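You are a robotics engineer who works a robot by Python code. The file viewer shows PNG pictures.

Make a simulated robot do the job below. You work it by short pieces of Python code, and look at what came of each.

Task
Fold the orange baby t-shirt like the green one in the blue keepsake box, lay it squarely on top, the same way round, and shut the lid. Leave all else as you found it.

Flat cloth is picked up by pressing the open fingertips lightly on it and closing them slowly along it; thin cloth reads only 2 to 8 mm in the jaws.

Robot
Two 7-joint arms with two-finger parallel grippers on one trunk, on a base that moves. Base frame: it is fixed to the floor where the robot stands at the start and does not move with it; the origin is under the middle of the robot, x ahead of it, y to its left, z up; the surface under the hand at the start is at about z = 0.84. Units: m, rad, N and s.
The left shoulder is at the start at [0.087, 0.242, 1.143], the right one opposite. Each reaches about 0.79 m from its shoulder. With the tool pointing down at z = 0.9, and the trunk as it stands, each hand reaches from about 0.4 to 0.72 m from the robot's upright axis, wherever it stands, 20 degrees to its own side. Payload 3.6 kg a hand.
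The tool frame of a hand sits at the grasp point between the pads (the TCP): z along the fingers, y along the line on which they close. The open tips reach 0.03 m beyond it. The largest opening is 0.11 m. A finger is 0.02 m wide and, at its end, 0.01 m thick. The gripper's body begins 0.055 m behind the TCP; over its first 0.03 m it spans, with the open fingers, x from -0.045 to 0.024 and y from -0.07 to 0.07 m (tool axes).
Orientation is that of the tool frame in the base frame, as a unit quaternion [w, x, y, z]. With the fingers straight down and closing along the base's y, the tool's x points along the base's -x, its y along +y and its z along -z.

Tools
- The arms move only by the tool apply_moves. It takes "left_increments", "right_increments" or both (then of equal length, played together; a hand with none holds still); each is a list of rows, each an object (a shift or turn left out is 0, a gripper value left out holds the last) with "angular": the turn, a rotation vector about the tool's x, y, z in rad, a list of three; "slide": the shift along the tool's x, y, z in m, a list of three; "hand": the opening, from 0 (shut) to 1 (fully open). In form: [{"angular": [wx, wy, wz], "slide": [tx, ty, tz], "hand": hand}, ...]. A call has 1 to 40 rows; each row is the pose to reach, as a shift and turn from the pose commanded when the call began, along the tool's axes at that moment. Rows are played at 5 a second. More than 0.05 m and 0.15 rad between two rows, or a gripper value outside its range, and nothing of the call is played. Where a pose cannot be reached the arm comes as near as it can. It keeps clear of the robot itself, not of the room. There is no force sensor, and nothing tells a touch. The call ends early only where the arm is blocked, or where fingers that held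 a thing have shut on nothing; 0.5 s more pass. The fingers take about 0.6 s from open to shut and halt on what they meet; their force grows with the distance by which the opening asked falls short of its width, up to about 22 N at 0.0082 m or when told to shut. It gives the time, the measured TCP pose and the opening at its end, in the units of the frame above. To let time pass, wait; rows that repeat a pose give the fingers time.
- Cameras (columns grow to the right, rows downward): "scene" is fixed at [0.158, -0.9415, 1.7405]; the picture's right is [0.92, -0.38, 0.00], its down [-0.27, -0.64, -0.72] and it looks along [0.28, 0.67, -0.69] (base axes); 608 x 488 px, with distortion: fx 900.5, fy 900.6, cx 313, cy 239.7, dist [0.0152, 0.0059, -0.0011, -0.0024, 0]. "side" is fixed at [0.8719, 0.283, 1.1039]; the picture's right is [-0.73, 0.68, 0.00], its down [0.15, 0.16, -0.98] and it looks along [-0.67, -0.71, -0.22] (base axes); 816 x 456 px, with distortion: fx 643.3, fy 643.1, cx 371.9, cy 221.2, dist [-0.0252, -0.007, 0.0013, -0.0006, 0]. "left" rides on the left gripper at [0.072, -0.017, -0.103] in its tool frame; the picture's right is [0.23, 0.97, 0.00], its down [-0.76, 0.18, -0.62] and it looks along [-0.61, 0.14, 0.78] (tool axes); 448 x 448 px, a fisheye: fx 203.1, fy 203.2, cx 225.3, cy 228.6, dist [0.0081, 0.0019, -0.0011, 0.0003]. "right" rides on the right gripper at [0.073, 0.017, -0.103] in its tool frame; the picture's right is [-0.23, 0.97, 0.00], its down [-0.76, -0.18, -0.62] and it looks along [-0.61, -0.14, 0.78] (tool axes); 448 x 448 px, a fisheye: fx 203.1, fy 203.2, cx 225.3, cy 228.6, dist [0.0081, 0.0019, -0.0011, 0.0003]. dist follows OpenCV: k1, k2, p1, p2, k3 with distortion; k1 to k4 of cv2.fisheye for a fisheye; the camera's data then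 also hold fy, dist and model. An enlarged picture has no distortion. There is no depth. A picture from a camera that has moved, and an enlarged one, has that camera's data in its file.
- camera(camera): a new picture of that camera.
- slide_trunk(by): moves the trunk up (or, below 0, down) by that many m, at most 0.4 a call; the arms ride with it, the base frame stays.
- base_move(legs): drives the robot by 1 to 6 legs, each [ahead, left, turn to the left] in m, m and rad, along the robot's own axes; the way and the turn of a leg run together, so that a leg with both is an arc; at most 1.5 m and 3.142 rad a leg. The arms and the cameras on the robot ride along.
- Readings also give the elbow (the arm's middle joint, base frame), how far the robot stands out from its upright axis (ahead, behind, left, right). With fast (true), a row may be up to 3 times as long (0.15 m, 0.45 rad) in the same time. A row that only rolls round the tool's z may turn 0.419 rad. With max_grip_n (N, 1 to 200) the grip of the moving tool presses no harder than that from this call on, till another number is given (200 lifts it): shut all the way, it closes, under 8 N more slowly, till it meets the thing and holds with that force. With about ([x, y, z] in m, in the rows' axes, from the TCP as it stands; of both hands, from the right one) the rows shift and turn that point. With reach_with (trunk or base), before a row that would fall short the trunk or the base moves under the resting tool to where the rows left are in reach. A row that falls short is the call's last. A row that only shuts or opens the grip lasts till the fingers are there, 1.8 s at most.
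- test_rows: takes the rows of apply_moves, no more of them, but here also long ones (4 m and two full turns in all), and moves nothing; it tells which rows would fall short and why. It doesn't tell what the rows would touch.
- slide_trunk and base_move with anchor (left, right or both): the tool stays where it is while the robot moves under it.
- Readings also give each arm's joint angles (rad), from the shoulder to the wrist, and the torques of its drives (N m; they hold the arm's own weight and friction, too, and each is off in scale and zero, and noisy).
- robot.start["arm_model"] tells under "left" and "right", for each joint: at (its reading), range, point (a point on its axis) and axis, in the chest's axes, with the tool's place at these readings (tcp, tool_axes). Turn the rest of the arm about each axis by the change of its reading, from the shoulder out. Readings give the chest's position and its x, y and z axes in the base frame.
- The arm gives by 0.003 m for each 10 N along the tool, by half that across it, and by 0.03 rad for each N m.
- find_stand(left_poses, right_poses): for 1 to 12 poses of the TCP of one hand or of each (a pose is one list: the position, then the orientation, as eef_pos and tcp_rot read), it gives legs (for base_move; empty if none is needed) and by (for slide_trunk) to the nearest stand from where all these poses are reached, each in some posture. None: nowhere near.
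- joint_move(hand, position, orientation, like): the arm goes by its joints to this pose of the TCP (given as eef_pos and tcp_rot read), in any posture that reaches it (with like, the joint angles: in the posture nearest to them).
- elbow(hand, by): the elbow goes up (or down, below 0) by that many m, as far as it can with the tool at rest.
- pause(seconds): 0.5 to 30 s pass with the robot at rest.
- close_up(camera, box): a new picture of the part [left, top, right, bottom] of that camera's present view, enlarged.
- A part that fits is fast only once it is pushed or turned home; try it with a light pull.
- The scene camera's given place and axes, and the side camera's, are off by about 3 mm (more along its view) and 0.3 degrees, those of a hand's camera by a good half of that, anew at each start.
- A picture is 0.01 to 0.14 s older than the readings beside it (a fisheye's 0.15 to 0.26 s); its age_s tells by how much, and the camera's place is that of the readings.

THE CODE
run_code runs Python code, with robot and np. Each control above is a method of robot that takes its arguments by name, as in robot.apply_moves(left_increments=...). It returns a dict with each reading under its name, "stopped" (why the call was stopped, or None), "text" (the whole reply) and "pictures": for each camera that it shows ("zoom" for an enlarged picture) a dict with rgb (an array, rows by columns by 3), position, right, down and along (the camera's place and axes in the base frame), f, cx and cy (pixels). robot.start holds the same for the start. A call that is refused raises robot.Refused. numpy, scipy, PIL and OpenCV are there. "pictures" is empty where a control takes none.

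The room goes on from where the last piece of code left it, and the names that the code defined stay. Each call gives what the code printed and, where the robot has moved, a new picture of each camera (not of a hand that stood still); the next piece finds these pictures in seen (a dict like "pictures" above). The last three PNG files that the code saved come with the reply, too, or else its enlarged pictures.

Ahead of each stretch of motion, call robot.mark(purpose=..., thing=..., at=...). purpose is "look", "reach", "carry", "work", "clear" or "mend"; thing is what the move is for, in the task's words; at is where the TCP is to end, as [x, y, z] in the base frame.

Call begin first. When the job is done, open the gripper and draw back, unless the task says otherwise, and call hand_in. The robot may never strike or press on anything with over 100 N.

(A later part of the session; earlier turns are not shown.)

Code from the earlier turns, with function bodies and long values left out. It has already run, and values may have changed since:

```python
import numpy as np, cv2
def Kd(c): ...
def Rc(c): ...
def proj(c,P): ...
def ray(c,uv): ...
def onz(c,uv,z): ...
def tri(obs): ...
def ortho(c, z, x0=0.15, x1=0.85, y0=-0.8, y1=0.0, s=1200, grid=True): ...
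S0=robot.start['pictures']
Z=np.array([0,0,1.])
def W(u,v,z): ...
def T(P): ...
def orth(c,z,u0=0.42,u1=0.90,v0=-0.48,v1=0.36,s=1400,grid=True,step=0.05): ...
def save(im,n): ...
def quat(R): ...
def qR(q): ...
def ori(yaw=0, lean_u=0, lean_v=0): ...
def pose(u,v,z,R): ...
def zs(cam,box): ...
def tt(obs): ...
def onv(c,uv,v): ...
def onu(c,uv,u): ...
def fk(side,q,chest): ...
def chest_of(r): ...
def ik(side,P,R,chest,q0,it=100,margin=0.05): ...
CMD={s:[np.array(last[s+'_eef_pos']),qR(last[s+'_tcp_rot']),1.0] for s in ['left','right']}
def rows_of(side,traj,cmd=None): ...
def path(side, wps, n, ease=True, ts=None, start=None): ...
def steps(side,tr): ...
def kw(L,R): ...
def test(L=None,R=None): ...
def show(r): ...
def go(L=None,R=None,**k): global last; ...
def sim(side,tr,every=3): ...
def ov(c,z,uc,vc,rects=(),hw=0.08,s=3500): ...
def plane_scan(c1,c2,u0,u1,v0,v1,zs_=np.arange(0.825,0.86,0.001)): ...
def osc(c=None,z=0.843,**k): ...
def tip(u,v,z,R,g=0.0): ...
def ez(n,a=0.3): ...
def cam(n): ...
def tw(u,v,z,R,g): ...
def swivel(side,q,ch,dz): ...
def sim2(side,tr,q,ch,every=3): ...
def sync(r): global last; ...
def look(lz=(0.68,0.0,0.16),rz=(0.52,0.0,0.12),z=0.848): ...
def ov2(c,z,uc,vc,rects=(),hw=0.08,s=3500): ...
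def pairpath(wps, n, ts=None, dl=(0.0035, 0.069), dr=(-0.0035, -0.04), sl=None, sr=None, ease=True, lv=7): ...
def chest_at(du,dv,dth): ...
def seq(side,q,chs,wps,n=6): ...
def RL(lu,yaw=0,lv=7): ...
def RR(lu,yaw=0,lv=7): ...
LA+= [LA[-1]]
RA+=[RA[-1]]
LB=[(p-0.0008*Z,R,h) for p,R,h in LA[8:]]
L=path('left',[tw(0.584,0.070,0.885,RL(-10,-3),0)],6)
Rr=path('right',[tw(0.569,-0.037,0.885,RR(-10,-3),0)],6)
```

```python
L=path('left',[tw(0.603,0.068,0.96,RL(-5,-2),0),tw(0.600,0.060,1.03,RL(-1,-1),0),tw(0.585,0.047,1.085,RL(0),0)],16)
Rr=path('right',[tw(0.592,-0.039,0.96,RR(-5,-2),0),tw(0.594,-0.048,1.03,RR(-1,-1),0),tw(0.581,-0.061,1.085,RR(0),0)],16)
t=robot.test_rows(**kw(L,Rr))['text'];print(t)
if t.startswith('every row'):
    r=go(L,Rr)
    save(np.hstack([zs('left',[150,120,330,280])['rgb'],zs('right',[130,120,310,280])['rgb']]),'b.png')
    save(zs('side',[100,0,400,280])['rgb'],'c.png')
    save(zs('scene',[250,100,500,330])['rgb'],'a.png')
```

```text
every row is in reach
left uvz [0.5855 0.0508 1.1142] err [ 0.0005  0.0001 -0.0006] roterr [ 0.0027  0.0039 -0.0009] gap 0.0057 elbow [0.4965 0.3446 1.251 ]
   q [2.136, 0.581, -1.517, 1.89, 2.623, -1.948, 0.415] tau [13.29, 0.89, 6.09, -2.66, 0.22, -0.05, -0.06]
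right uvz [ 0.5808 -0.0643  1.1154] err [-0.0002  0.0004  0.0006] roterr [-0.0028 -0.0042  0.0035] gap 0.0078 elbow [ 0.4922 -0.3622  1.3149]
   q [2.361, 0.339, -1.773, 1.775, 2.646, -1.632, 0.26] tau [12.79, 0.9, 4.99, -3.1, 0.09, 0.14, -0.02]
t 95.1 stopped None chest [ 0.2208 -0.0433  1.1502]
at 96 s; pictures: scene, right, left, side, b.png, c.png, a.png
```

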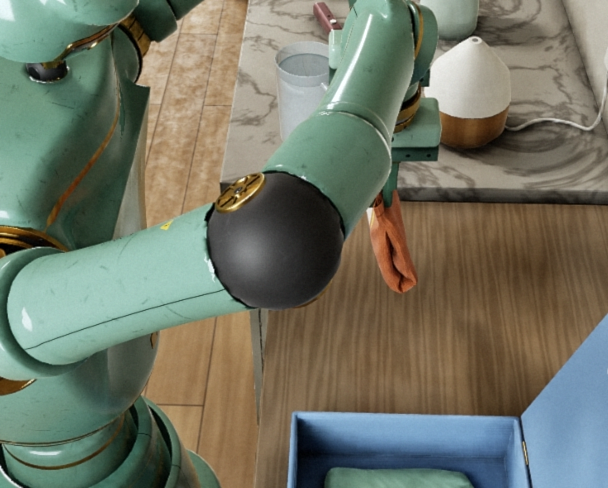

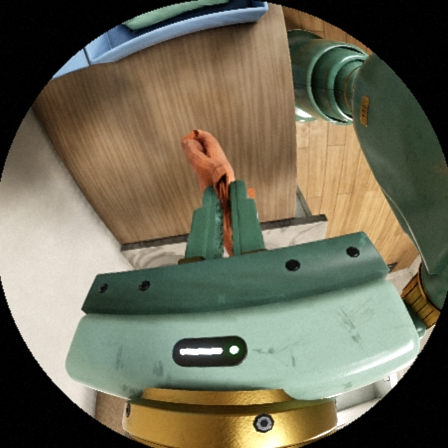

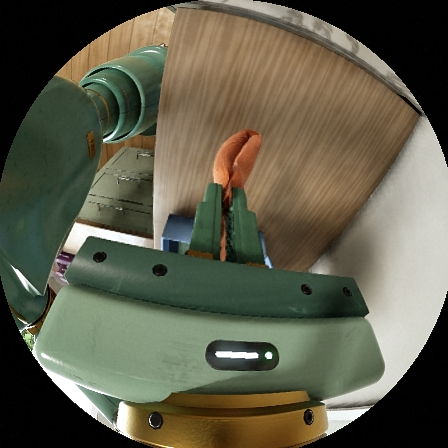

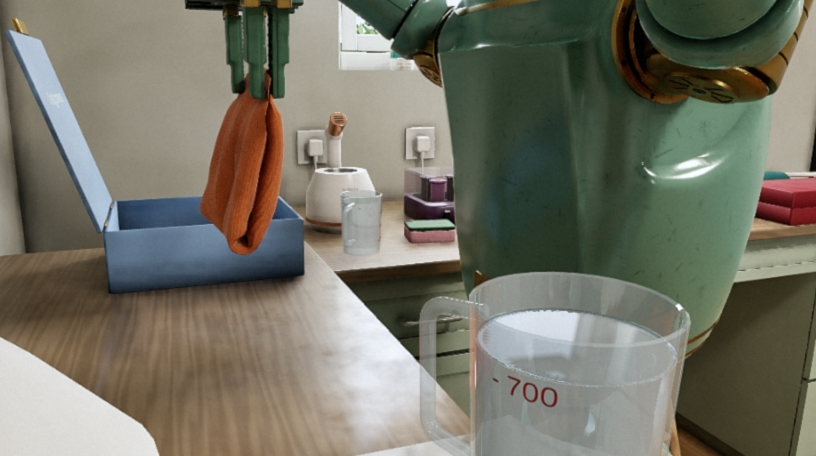

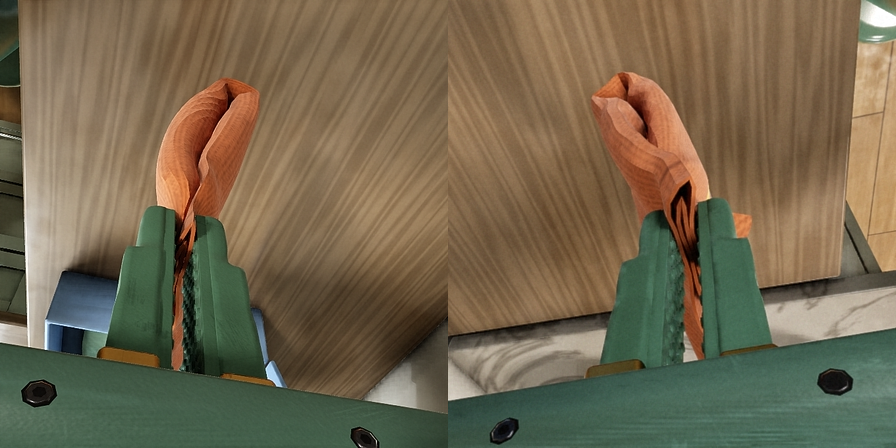

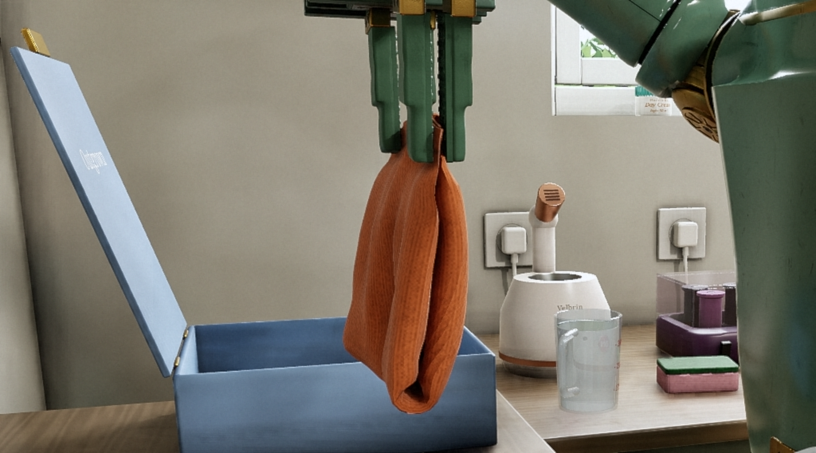

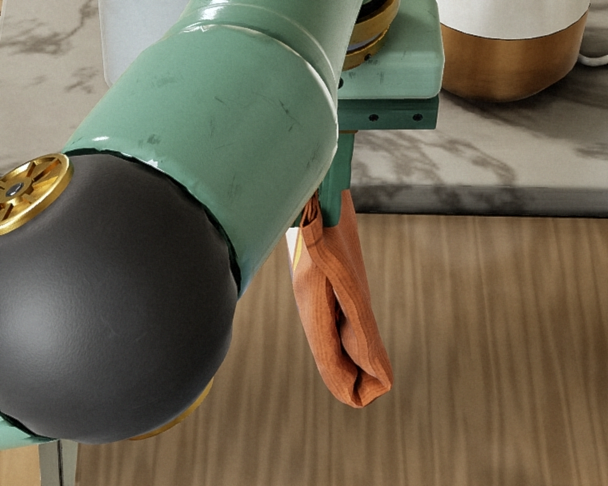

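```python
print('bottom left',onv(seen['side'],(243,255),0.055),'bottom right',onv(seen['scene'],(403,293),-0.075))
print('tri',tt([(seen['side'],(243,255)),(seen['left'],(249,131))]), tt([(seen['scene'],(403,293)),(seen['right'],(194,131))]))
zb=min(onv(seen['side'],(243,255),0.055)[2],onv(seen['scene'],(403,293),-0.075)[2])
if zb>0.93:
    r=robot.base_move(legs=[[0.0043,-0.0246,float(np.radians(-20))]]);sync(r);show(r);print(r['robot x, y, heading'])
    save(orth(cam('right'),0.86,u0=0.44,u1=0.78,v0=-0.48,v1=-0.14,s=2000,step=0.02),'a.png')
```

```text
bottom left [0.6109 0.055  0.9497] bottom right [ 0.6153 -0.075   0.9647]
tri (array([0.6103, 0.0594, 0.9506]), array([0.0012, 0.0012])) (array([ 0.6122, -0.082 ,  0.9714]), array([0.0023, 0.0023]))
left uvz [ 0.5916 -0.1277  1.1145] err [0. 0. 0.] roterr [0. 0. 0.] gap 0.0057 elbow [0.6085 0.1786 1.251 ]
   q [2.143, 0.581, -1.517, 1.89, 2.632, -1.951, 0.419] tau [13.64, 0.56, 6.01, -2.5, 0.13, -0.06, -0.09]
right uvz [ 0.5474 -0.2343  1.1154] err [0. 0. 0.] roterr [0. 0. 0.] gap 0.0076 elbow [ 0.361  -0.4841  1.317 ]
   q [2.379, 0.339, -1.785, 1.777, 2.656, -1.62, 0.246] tau [12.18, 1.16, 5.07, -3.86, 0.12, 0.03, 0.03]
t 97.7 stopped None chest [ 0.2172 -0.0917  1.1481]
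[0.1115, -0.1274, -0.762]
at 98 s; pictures: scene, right, left, side, a.png
```

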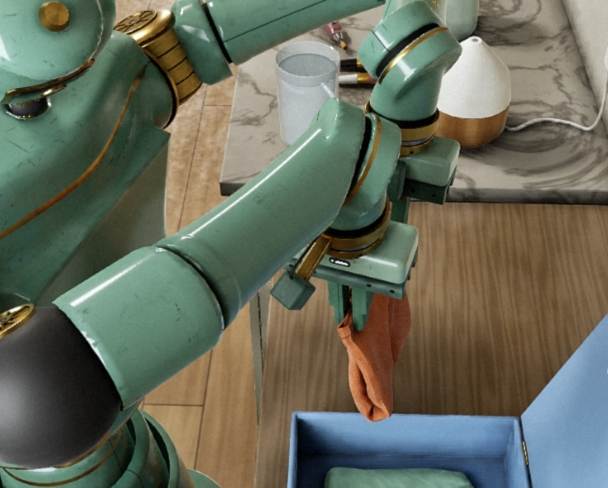

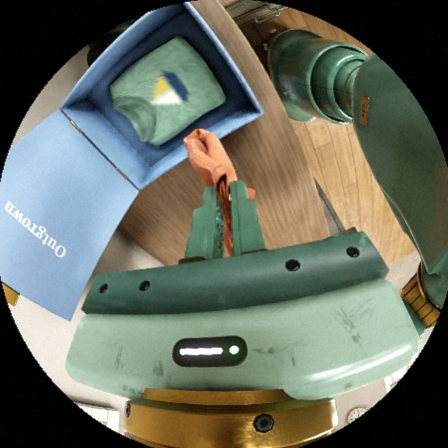

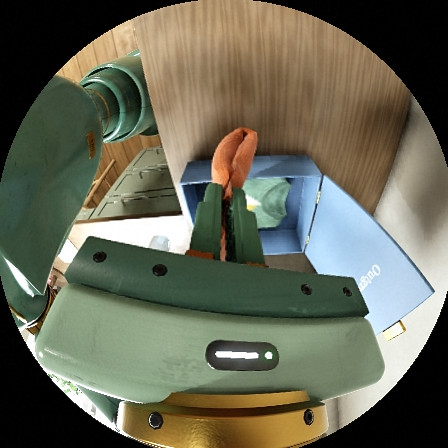

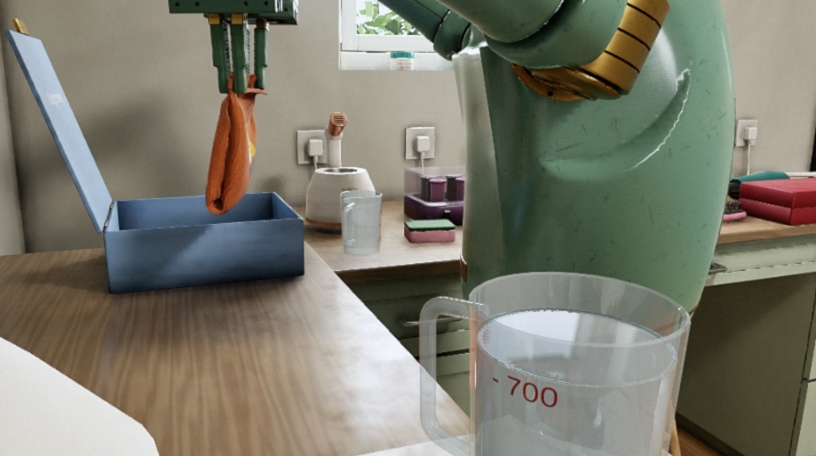

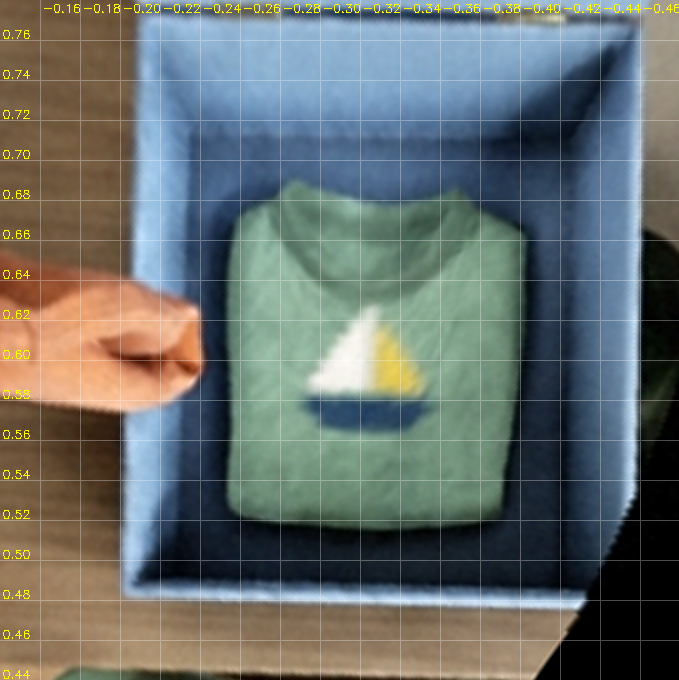

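```python
S7=dict(seen)
print('green top, print area',plane_scan(S0['right'],S7['right'],0.555,0.63,-0.365,-0.285,np.arange(0.84,0.89,0.001)))
print('green top, neck',plane_scan(S0['right'],S7['right'],0.63,0.675,-0.34,-0.27,np.arange(0.84,0.89,0.001)))
def pp(wps,n,ts=None,sl=None,sr=None,ease=True,vc=-0.325,du=0.004):
    Lw=[tw(w[0]+du,vc+0.054,w[1],RL(w[2]),w[3]) for w in wps]
    Rw=[tw(w[0],vc-0.054,w[1],RR(w[2]),w[3]) for w in wps]
    return path('left',Lw,n,ts=ts,start=sl,ease=ease),path('right',Rw,n,ts=ts,start=sr,ease=ease)
for s in ['left','right']: CMD[s][2]=0.0
L1,R1=pp([(0.515,1.08,14,0)],14)
L2,R2=pp([(0.515,1.0,14,0),(0.58,0.97,16,0),(0.647,0.887,16,0)],14,sl=L1[-1],sr=R1[-1])
t=robot.test_rows(**kw(L1+L2,R1+R2))['text'];print(t)
sim('left',L1+L2,7);sim('right',R1+R2,7)
```

```text
green top, print area (np.float64(0.862), np.float64(0.7))
green top, neck (np.float64(0.848), np.float64(0.57))
right hand would fall short: row 10, 11, 12, 13, 14, 15, 16 (row 10: joint 5 at its end (1 is at the shoulder); short by 0.01 m and 0.035 rad; another posture of the arm reaches the last pose; with reach_with the robot looks for a place from which the rows are in reach)
0 [ 0.5896 -0.1319  1.1143] e0.0000 [ 2.14  0.57 -1.52  1.88  2.63 -1.94  0.43] elb [0.61 0.17 1.25] wr [ 0.6  -0.11  1.3 ]
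7 [ 0.5524 -0.2115  1.1111] e0.0000 [ 2.15  0.31 -1.56  1.69  2.68 -1.84  0.61] elb [0.61 0.1  1.26] wr [ 0.58 -0.19  1.3 ]
14 [ 0.5263 -0.2675  1.0986] e0.0002 [ 2.13  0.14 -1.59  1.54  2.7  -1.75  0.7 ] elb [0.6  0.04 1.26] wr [ 0.57 -0.24  1.28]
21 [ 0.5928 -0.2675  0.9983] e0.0000 [ 1.89  0.16 -1.64  1.39  2.51 -1.71  0.48] elb [0.62 0.04 1.18] wr [ 0.65 -0.25  1.18]
27 [ 0.6593 -0.2675  0.9156] e0.0002 [ 1.71  0.11 -1.66  1.08  2.4  -1.71  0.22] elb [0.61 0.03 1.13] wr [ 0.71 -0.25  1.1 ]
0 [ 0.5466 -0.2388  1.1152] e0.0001 [ 2.37  0.35 -1.79  1.78  2.66 -1.63  0.23] elb [ 0.36 -0.49  1.31] wr [ 0.54 -0.26  1.3 ]
7 [ 0.5323 -0.3232  1.1115] e0.0002 [ 2.15  0.55 -1.59  1.73  2.82 -2.07  0.13] elb [ 0.35 -0.54  1.25] wr [ 0.56 -0.35  1.3 ]
14 [ 0.5223 -0.3825  1.0986] e0.0219 [ 2.22  0.67 -1.78  1.72  2.84 -2.06 -0.19] elb [ 0.32 -0.57  1.26] wr [ 0.56 -0.41  1.28]
21 [ 0.5888 -0.3825  0.9983] e0.0000 [ 1.98  0.46 -1.81  1.4   2.71 -2.02 -0.37] elb [ 0.38 -0.53  1.2 ] wr [ 0.64 -0.4   1.18]
27 [ 0.6553 -0.3825  0.9156] e0.0000 [ 1.76  0.22 -1.79  0.92  2.57 -2.   -0.6 ] elb [ 0.43 -0.47  1.14] wr [ 0.71 -0.4   1.1 ]
at 99 s; pictures: scene, side
```

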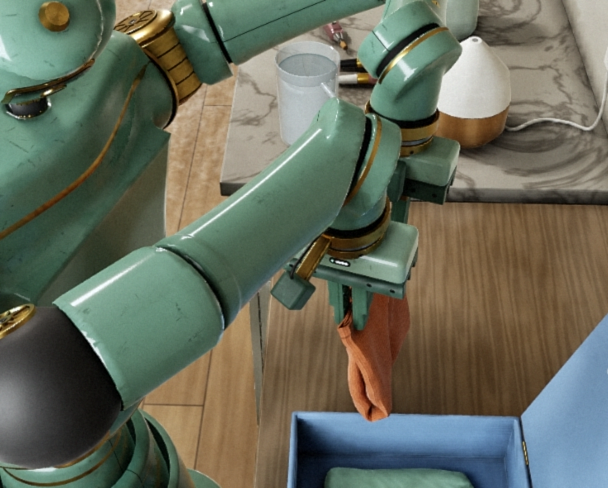

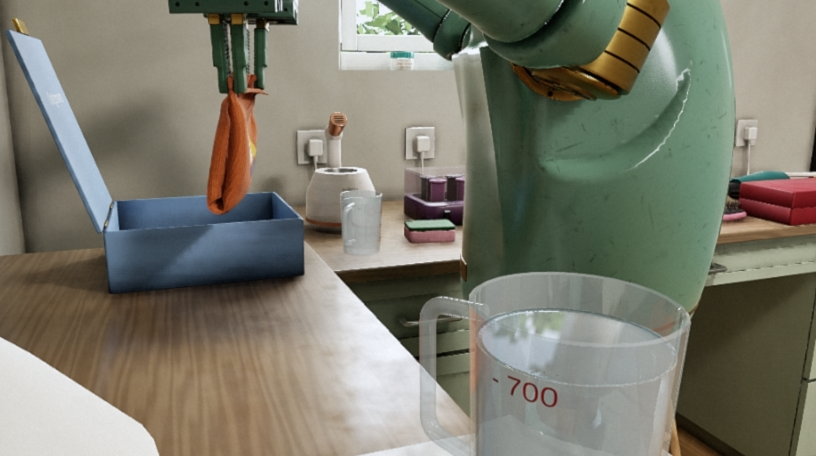

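```python
L1,R1=pp([(0.503,1.07,3,0)],14)
L2,R2=pp([(0.508,1.0,10,0),(0.58,0.97,14,0),(0.647,0.887,16,0)],14,sl=L1[-1],sr=R1[-1])
t=robot.test_rows(**kw(L1+L2,R1+R2))['text'];print(t)
if t.startswith('every row'):
    r=go(L1,R1)
    save(np.hstack([zs('left',[120,60,340,280])['rgb'],zs('right',[110,60,330,280])['rgb']]),'b.png')
    save(zs('side',[100,40,400,300])['rgb'],'c.png')
    save(zs('scene',[260,320,540,488])['rgb'],'a.png')
```

```text
every row is in reach
left uvz [ 0.5083 -0.2678  1.0992] err [-0.0002 -0.0004 -0.0005] roterr [-0.0023  0.0022 -0.0076] gap 0.0055 elbow [0.5859 0.0379 1.2801]
   q [2.204, 0.113, -1.597, 1.669, 2.55, -1.705, 0.834] tau [13.35, 3.97, 6.1, -3.4, 0.13, -0.01, -0.04]
right uvz [ 0.5046 -0.3821  1.0997] err [ 0.      0.0005 -0.    ] roterr [-0.0022  0.0034 -0.0036] gap 0.0076 elbow [ 0.287  -0.5818  1.263 ]
   q [2.281, 0.761, -1.765, 1.895, 2.728, -1.918, -0.192] tau [12.06, -2.37, 5.5, -2.91, 0.02, -0.11, 0.0]
t 102.3 stopped None chest [ 0.2171 -0.092   1.1481]
at 103 s; pictures: scene, right, left, side, b.png, c.png, a.png
```

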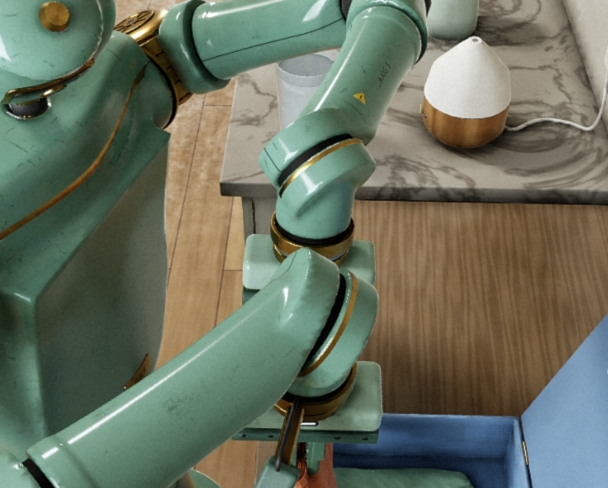

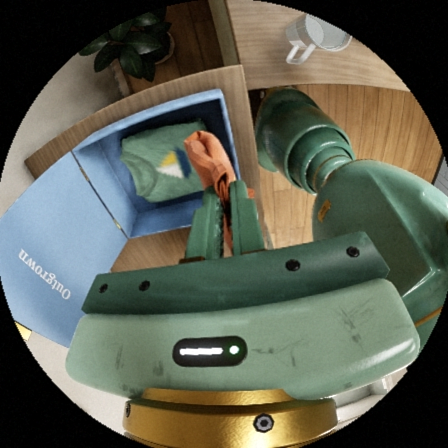

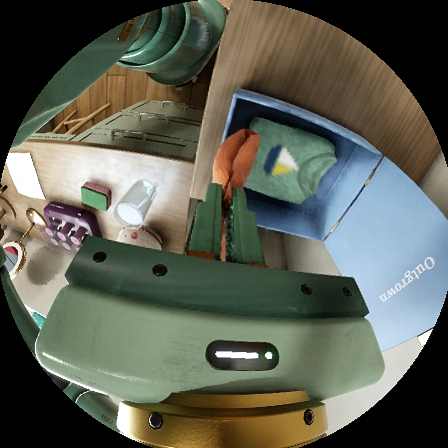

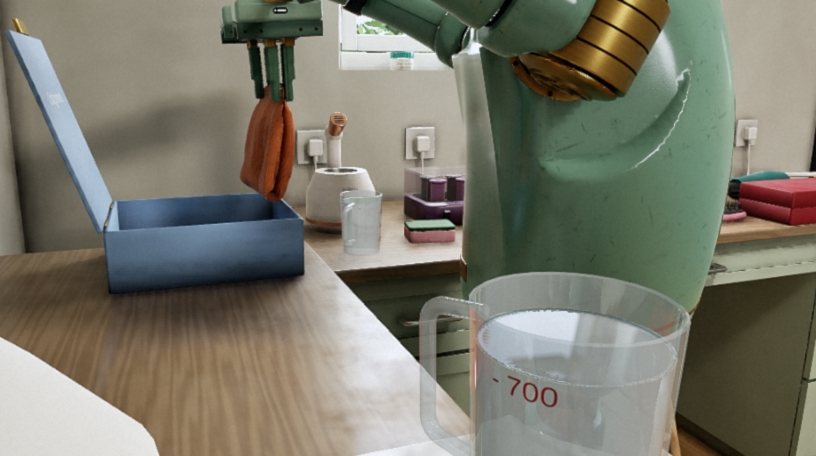

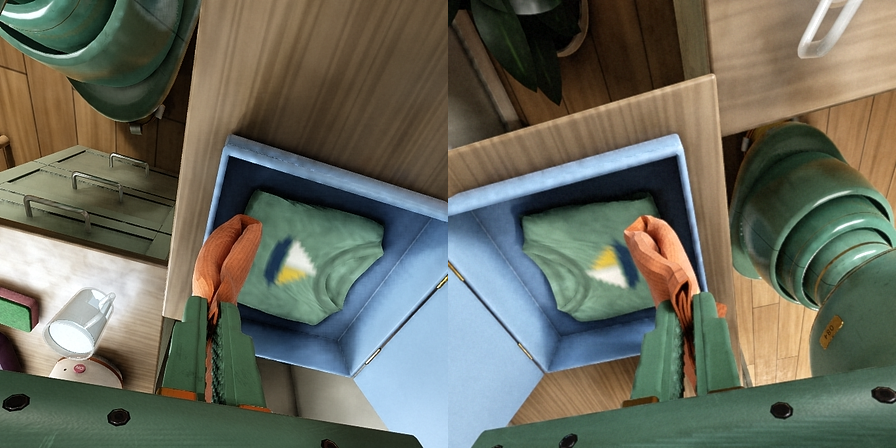

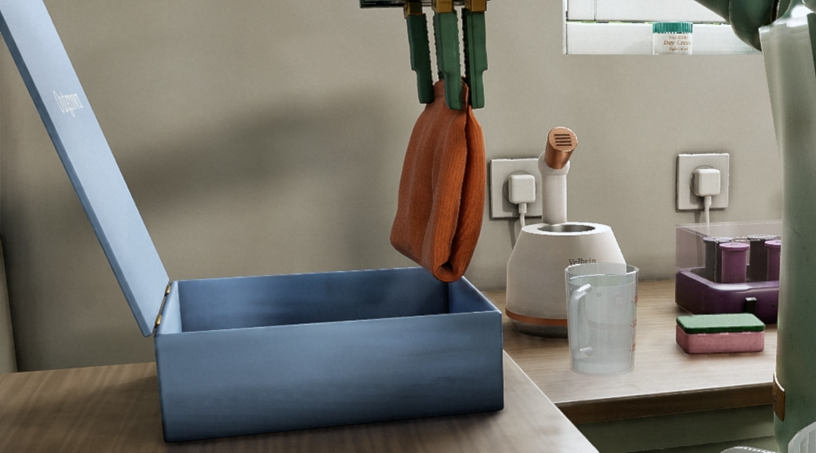

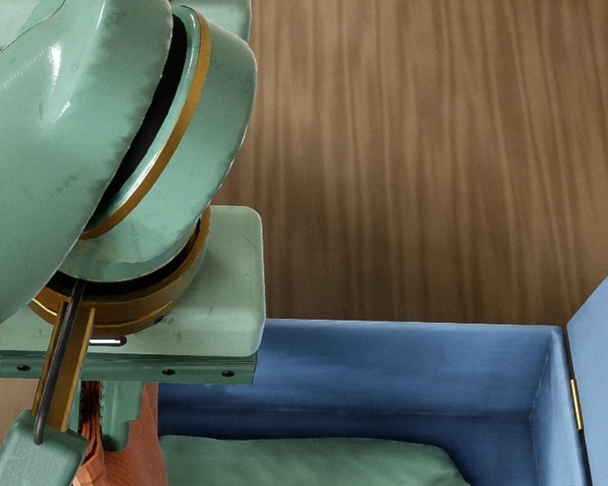

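```python
S8=dict(seen)
print('left corner',tt([(seen['side'],(273,202)),(seen['left'],(246,130))]))
print('right corner',tt([(seen['side'],(241,178)),(seen['right'],(194,132))]))
save(np.hstack([orth(seen[k],0.858,u0=0.46,u1=0.76,v0=-0.47,v1=-0.18,s=2000,step=0.02) for k in ('left','right')]),'a.png')
print('green top',plane_scan(S8['left'],S8['right'],0.57,0.63,-0.36,-0.29,np.arange(0.84,0.89,0.001)),plane_scan(S7['right'],S8['right'],0.57,0.63,-0.36,-0.29,np.arange(0.84,0.89,0.001)))
```

```text
left corner (array([ 0.5219, -0.2598,  0.9334]), array([0.0022, 0.0022]))
right corner (array([ 0.5373, -0.398 ,  0.947 ]), array([0.0102, 0.0102]))
green top (np.float64(0.849), np.float64(0.05)) (np.float64(0.861), np.float64(0.92))
at 103 s; pictures: a.png
```

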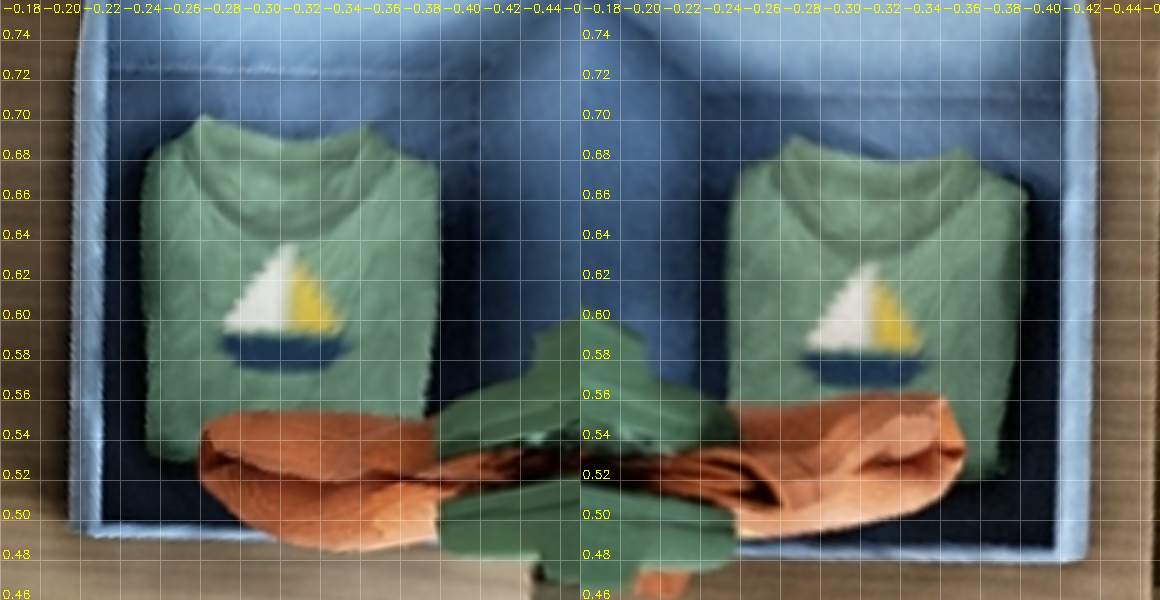

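```python
def pp(wps,n,ts=None,sl=None,sr=None,ease=True,vl=-0.269,vr=-0.378,du=0.010):
    Lw=[tw(w[0]+du,vl,w[1],RL(w[2]),w[3]) for w in wps]
    Rw=[tw(w[0],vr,w[1],RR(w[2]),w[3]) for w in wps]
    return path('left',Lw,n,ts=ts,start=sl,ease=ease),path('right',Rw,n,ts=ts,start=sr,ease=ease)
L2,R2=pp([(0.508,1.035,5,0),(0.512,0.997,8,0),(0.548,0.975,12,0),(0.595,0.942,16,0),(0.622,0.908,17,0),(0.630,0.892,17,0)],22)
t=robot.test_rows(**kw(L2,R2))['text'];print(t)
if t.startswith('every row'):
    r=go(L2,R2)
    save(np.hstack([orth(cam(k),0.875,u0=0.46,u1=0.76,v0=-0.47,v1=-0.18,s=2000,step=0.02) for k in ('left','right')]),'a.png')
    save(zs('side',[0,20,340,300])['rgb'],'c.png')
    save(zs('scene',[260,320,540,488])['rgb'],'b.png')
```

```text
every row is in reach
left uvz [ 0.6488 -0.2657  0.9205] err [ 0.0001 -0.0002  0.    ] roterr [ 0.0074 -0.004  -0.0037] gap 0.0055 elbow [0.6155 0.0298 1.1269]
   q [1.709, 0.124, -1.635, 1.134, 2.403, -1.735, 0.271] tau [18.18, 1.72, 5.64, 0.0, 0.27, 0.0, -0.01]
right uvz [ 0.6384 -0.3813  0.9208] err [-0.0004  0.0002  0.0003] roterr [-0.0007  0.0016  0.0002] gap 0.0076 elbow [ 0.4208 -0.4861  1.1519]
   q [1.806, 0.279, -1.834, 1.049, 2.608, -1.969, -0.564] tau [16.57, 0.05, 5.24, -1.73, 0.08, -0.29, -0.04]
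t 107.5 stopped None chest [ 0.2176 -0.0922  1.1473]
at 107 s; pictures: scene, right, left, side, a.png, c.png, b.png
```

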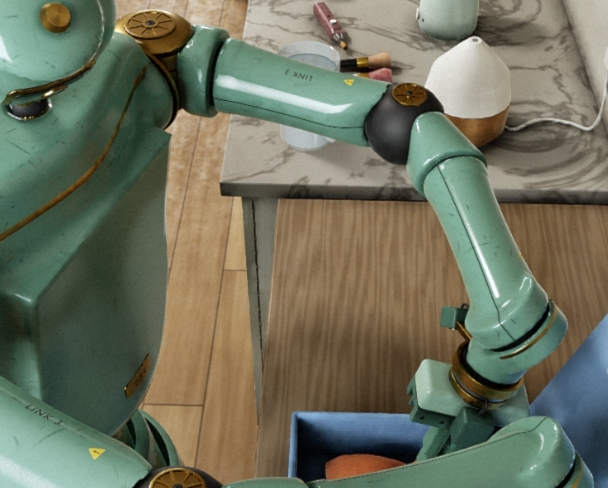

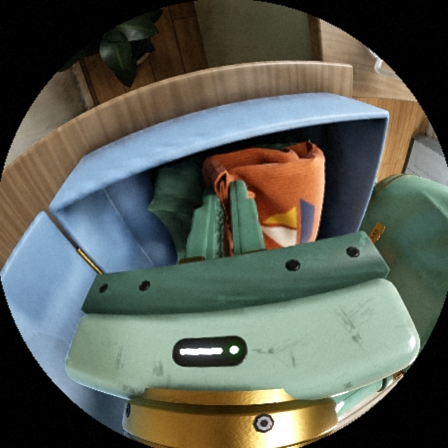

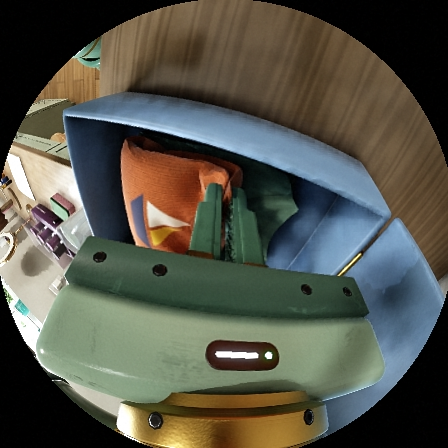

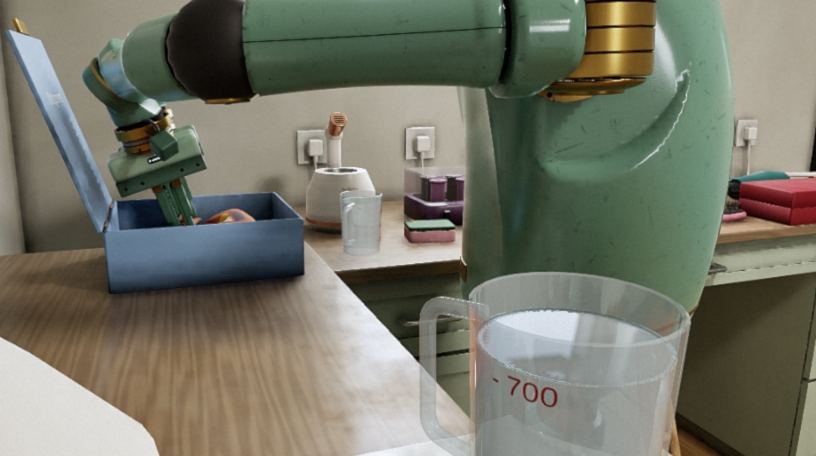

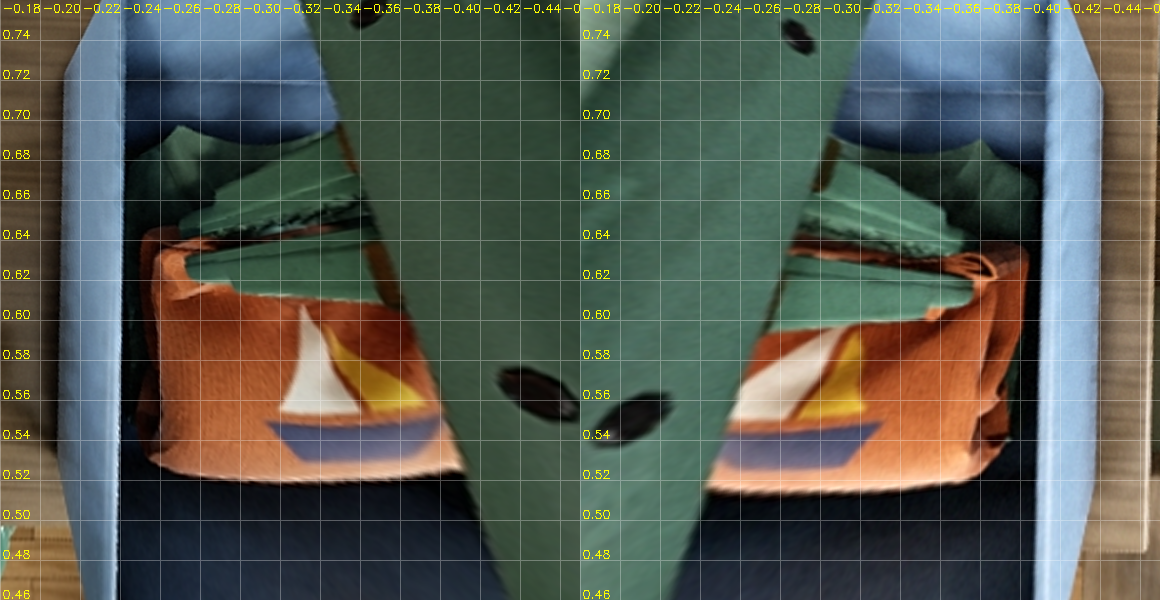

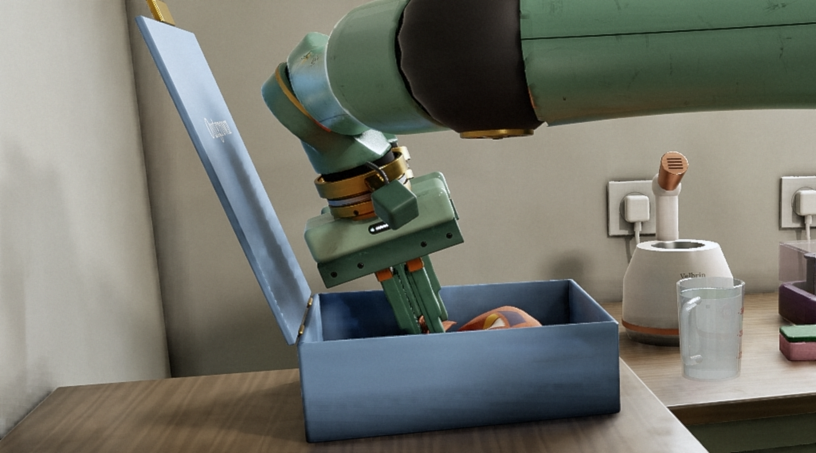

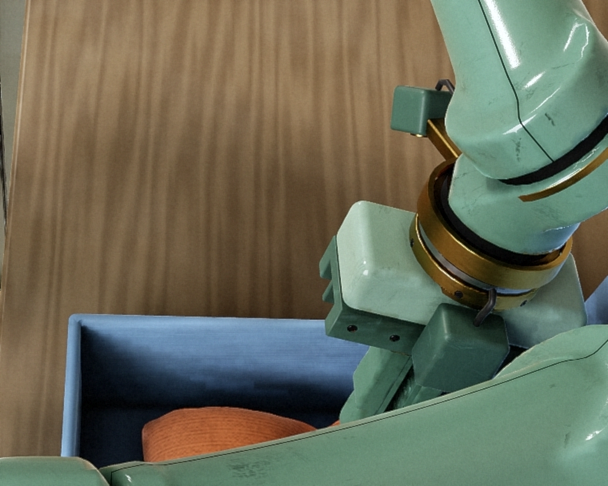

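```python
L=[];Rr=[]
for (u,z,lu,g) in [(0.633,0.887,19,0),(0.635,0.884,20,0)]+[(0.635+0.026*s,0.884+0.016*s,20-11*s,0.008+0.052*s) for s in ez(8,0.6)]:
    L.append(tip(u+0.010,-0.269,z,RL(lu),g))
    Rr.append(tip(u,-0.378,z,RR(lu),g))
t=robot.test_rows(**kw(L,Rr))['text'];print(t)
if t.startswith('every row'):
    robot.mark(purpose='clear',thing='folded orange t-shirt in the keepsake box',at=list(map(float,L[-1][0])))
    r=go(L,Rr)
    save(np.hstack([orth(cam(k),0.878,u0=0.46,u1=0.76,v0=-0.47,v1=-0.18,s=2000,step=0.02) for k in ('left','right')]),'a.png')
    save(np.hstack([zs('left',[100,100,340,300])['rgb'],zs('right',[110,100,350,300])['rgb']]),'b.png')
    save(zs('side',[0,20,340,300])['rgb'],'c.png')
```

```text
every row is in reach
left uvz [ 0.6756 -0.2647  0.9294] err [-0.0001  0.0007 -0.    ] roterr [ 0.0026 -0.0025 -0.0023] gap 0.0605 elbow [0.6162 0.0327 1.137 ]
   q [1.744, 0.134, -1.644, 1.147, 2.285, -1.696, 0.278] tau [17.96, 1.32, 5.85, -0.69, 0.26, 0.04, -0.06]
right uvz [ 0.6658 -0.3811  0.93  ] err [0.0001 0.0005 0.0006] roterr [0.0001 0.0003 0.0002] gap 0.0596 elbow [ 0.4202 -0.4875  1.1538]
   q [1.808, 0.283, -1.78, 1.044, 2.473, -1.85, -0.614] tau [16.9, 0.52, 5.31, -1.15, 0.09, 0.01, 0.04]
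t 109.9 stopped None chest [ 0.2177 -0.0921  1.1472]
at 110 s; pictures: scene, right, left, side, a.png, b.png, c.png
```

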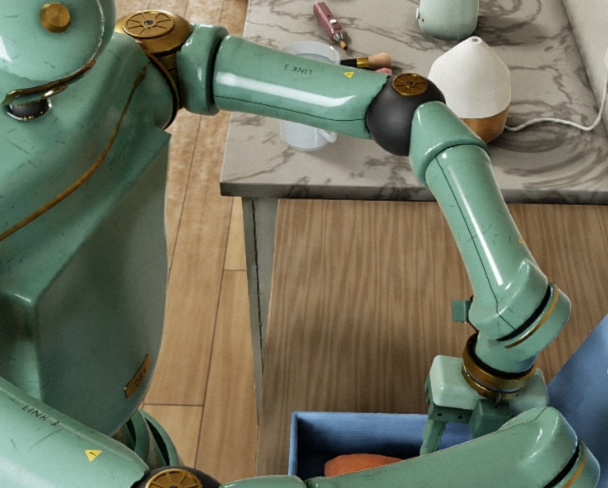

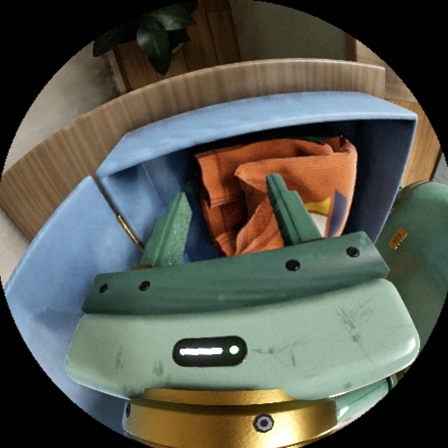

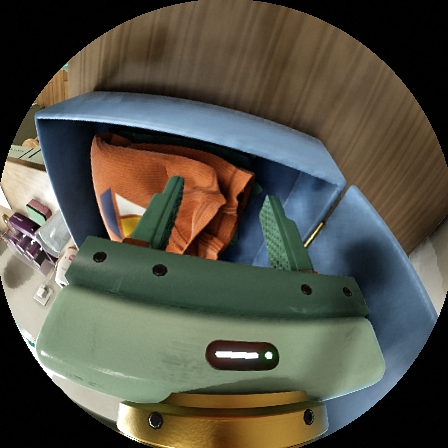

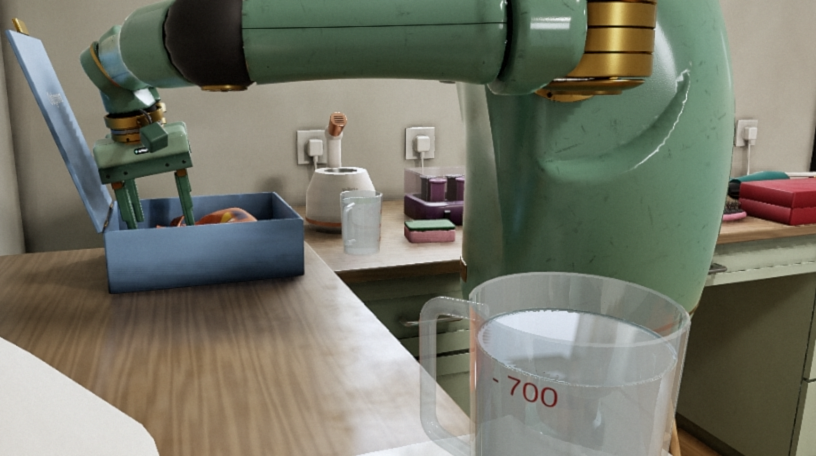

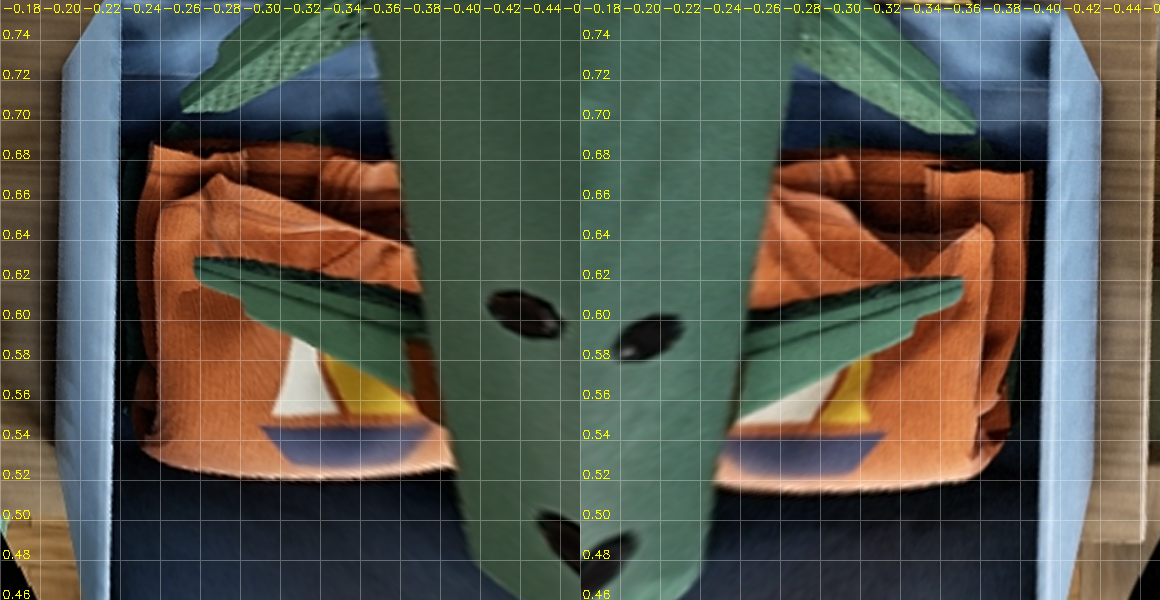

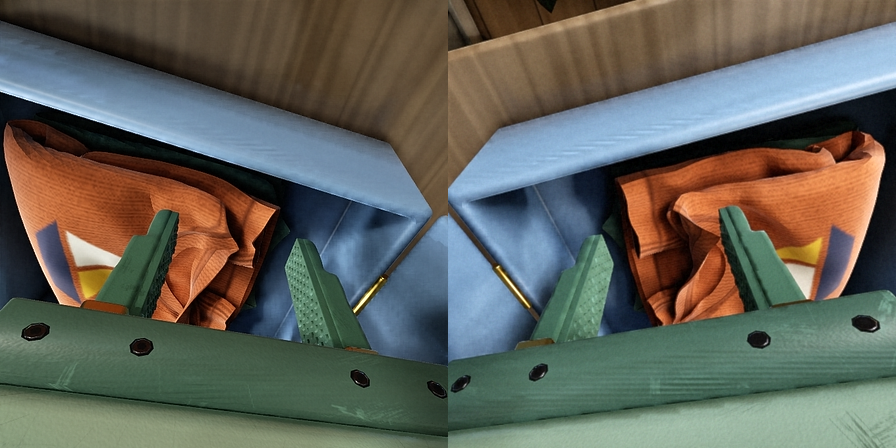

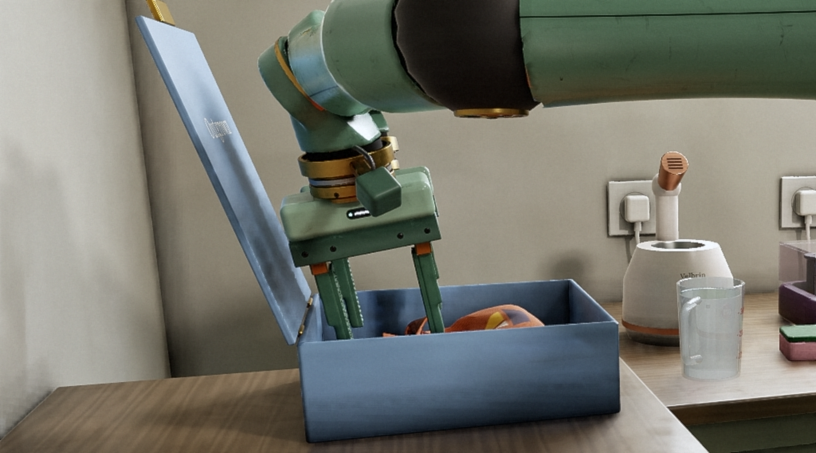

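```python
print('hump',onv(seen['side'],(232,208),-0.32))
L=path('left',[tw(0.662,-0.271,0.922,RL(5),0.058),tw(0.62,-0.276,0.932,RL(-3),0.03),tw(0.578,-0.278,0.925,RL(-8),0.006)],11,ts=[0.3,0.65,1])
Rr=path('right',[tw(0.652,-0.377,0.922,RR(5),0.058),tw(0.61,-0.374,0.932,RR(-3),0.03),tw(0.568,-0.372,0.925,RR(-8),0.006)],11,ts=[0.3,0.65,1])
t=robot.test_rows(**kw(L,Rr))['text'];print(t)
if t.startswith('every row'):
    robot.mark(purpose='work',thing='chest and collar of the orange t-shirt, smoothed',at=list(map(float,W(0.685,-0.325,0.905))))
    r=go(L,Rr)
    save(np.hstack([orth(cam(k),0.885,u0=0.46,u1=0.76,v0=-0.47,v1=-0.18,s=2000,step=0.02) for k in ('left','right')]),'a.png')
    save(np.hstack([zs('left',[130,100,370,300])['rgb'],zs('right',[80,100,320,300])['rgb']]),'b.png')
    save(zs('side',[90,140,320,280])['rgb'],'c.png')
```

```text
hump [ 0.573  -0.32    0.9171]
every row is in reach
left uvz [ 0.5738 -0.2736  0.9543] err [ 0.      0.0007 -0.0002] roterr [ 0.0015  0.0027 -0.0015] gap 0.0057 elbow [0.6103 0.0266 1.196 ]
   q [1.937, 0.106, -1.778, 1.686, 2.012, -1.545, 0.826] tau [15.42, 2.54, 6.65, -1.63, -0.01, -0.1, -0.07]
right uvz [ 0.5635 -0.3759  0.9545] err [-0.0003 -0.0003  0.    ] roterr [-0.0038  0.002   0.0027] gap 0.0069 elbow [ 0.3211 -0.5876  1.174 ]
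   q [1.892, 0.737, -1.751, 1.922, 2.056, -1.511, -0.298] tau [13.56, -0.85, 6.66, -0.93, 0.07, 0.03, -0.07]
t 113.3 stopped None chest [ 0.2172 -0.092   1.1485]
at 113 s; pictures: scene, right, left, side, a.png, b.png, c.png
```

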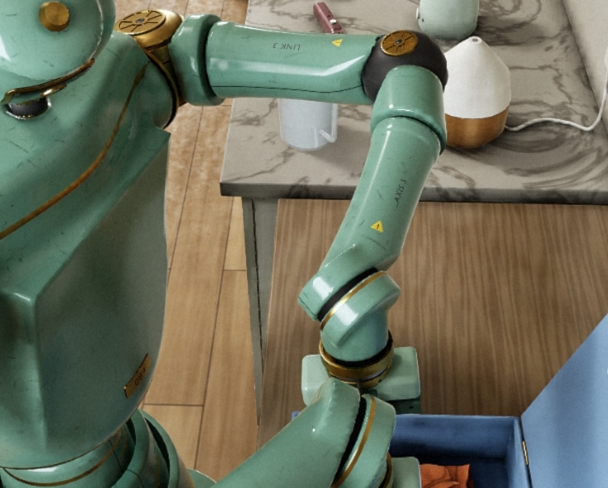

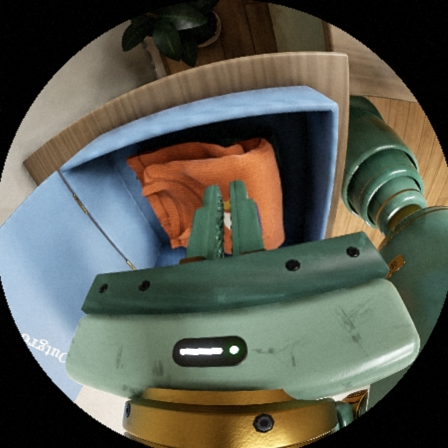

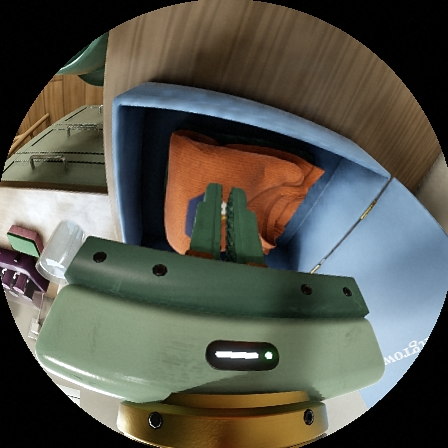

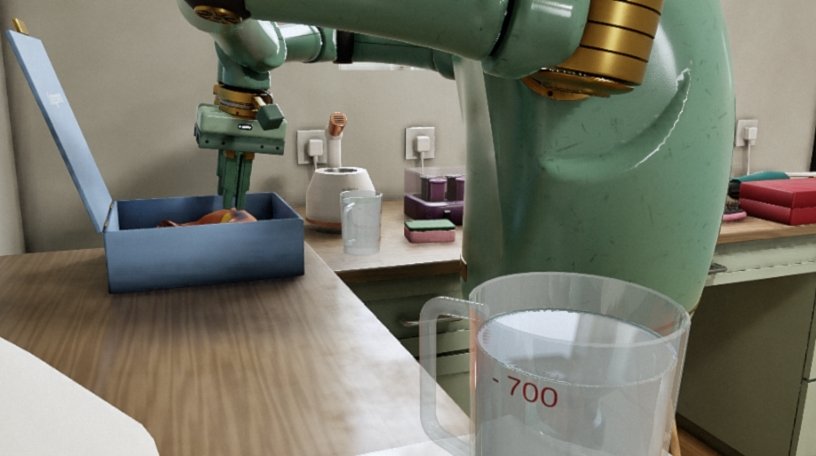

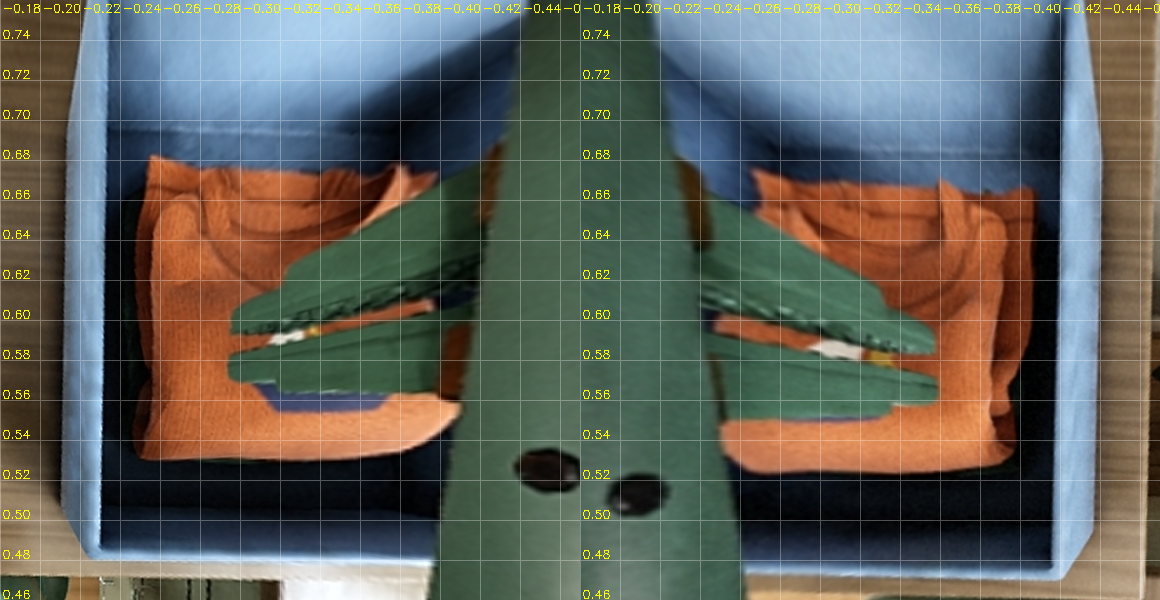

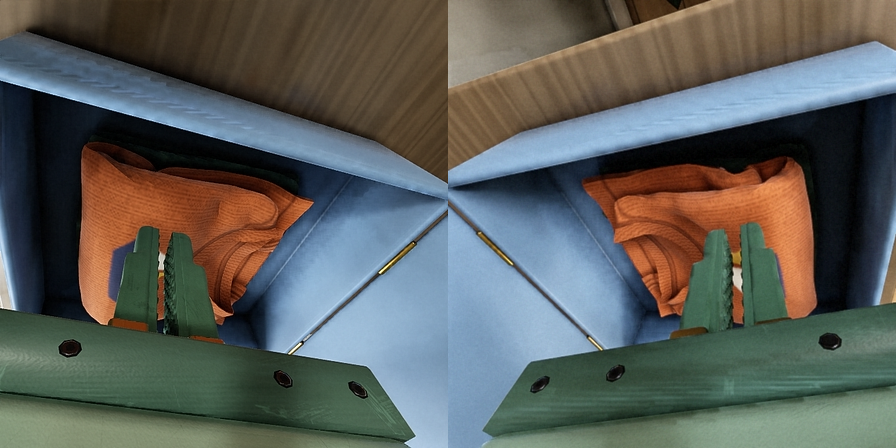

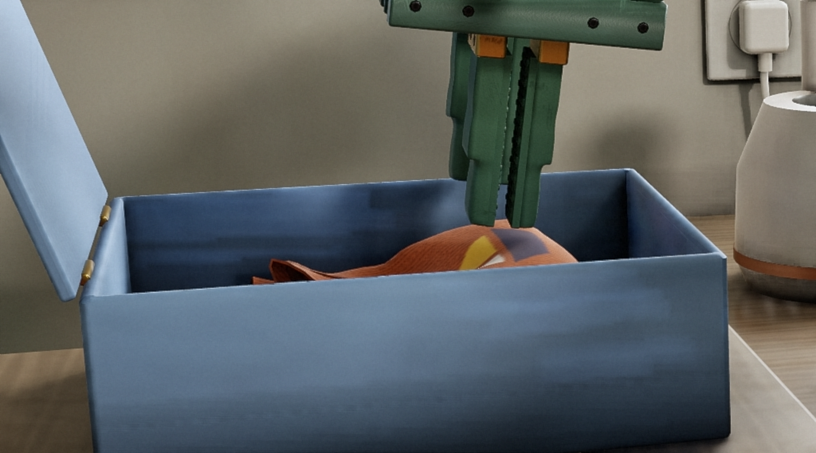

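```python
L=path('left',[tw(0.586,-0.278,0.897,RL(-8),0.006),tw(0.603,-0.277,0.889,RL(-8),0.006),tw(0.620,-0.276,0.887,RL(-8),0.006)],11,ts=[0.42,0.74,1])
Rr=path('right',[tw(0.576,-0.372,0.897,RR(-8),0.006),tw(0.593,-0.373,0.889,RR(-8),0.006),tw(0.610,-0.374,0.887,RR(-8),0.006)],11,ts=[0.42,0.74,1])
r=go(L,Rr)
def lookbox(z=0.88):
    save(np.hstack([orth(cam(k),z,u0=0.46,u1=0.76,v0=-0.47,v1=-0.18,s=2000,step=0.02) for k in ('left','right')]),'a.png')
    save(np.hstack([zs('left',[100,90,370,300])['rgb'],zs('right',[80,90,350,300])['rgb']]),'b.png')
    save(zs('side',[90,140,320,280])['rgb'],'c.png')
lookbox()
```

```text
left uvz [ 0.6154 -0.2718  0.9164] err [-0.0005  0.0006 -0.0001] roterr [ 0.0015  0.0027 -0.0015] gap 0.0057 elbow [0.616  0.0334 1.163 ]
   q [1.834, 0.133, -1.798, 1.567, 1.925, -1.506, 0.684] tau [16.03, 1.65, 6.11, -0.99, -0.15, -0.16, -0.01]
right uvz [ 0.6059 -0.3775  0.9169] err [0.0001 0.0001 0.0004] roterr [-0.0027  0.0037  0.0029] gap 0.0061 elbow [ 0.3489 -0.5689  1.148 ]
   q [1.787, 0.632, -1.74, 1.719, 1.995, -1.466, -0.408] tau [13.73, -0.17, 6.54, -0.37, -0.11, 0.2, 0.01]
t 115.9 stopped None chest [ 0.2172 -0.0919  1.1485]
at 116 s; pictures: scene, right, left, side, a.png, b.png, c.png
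```

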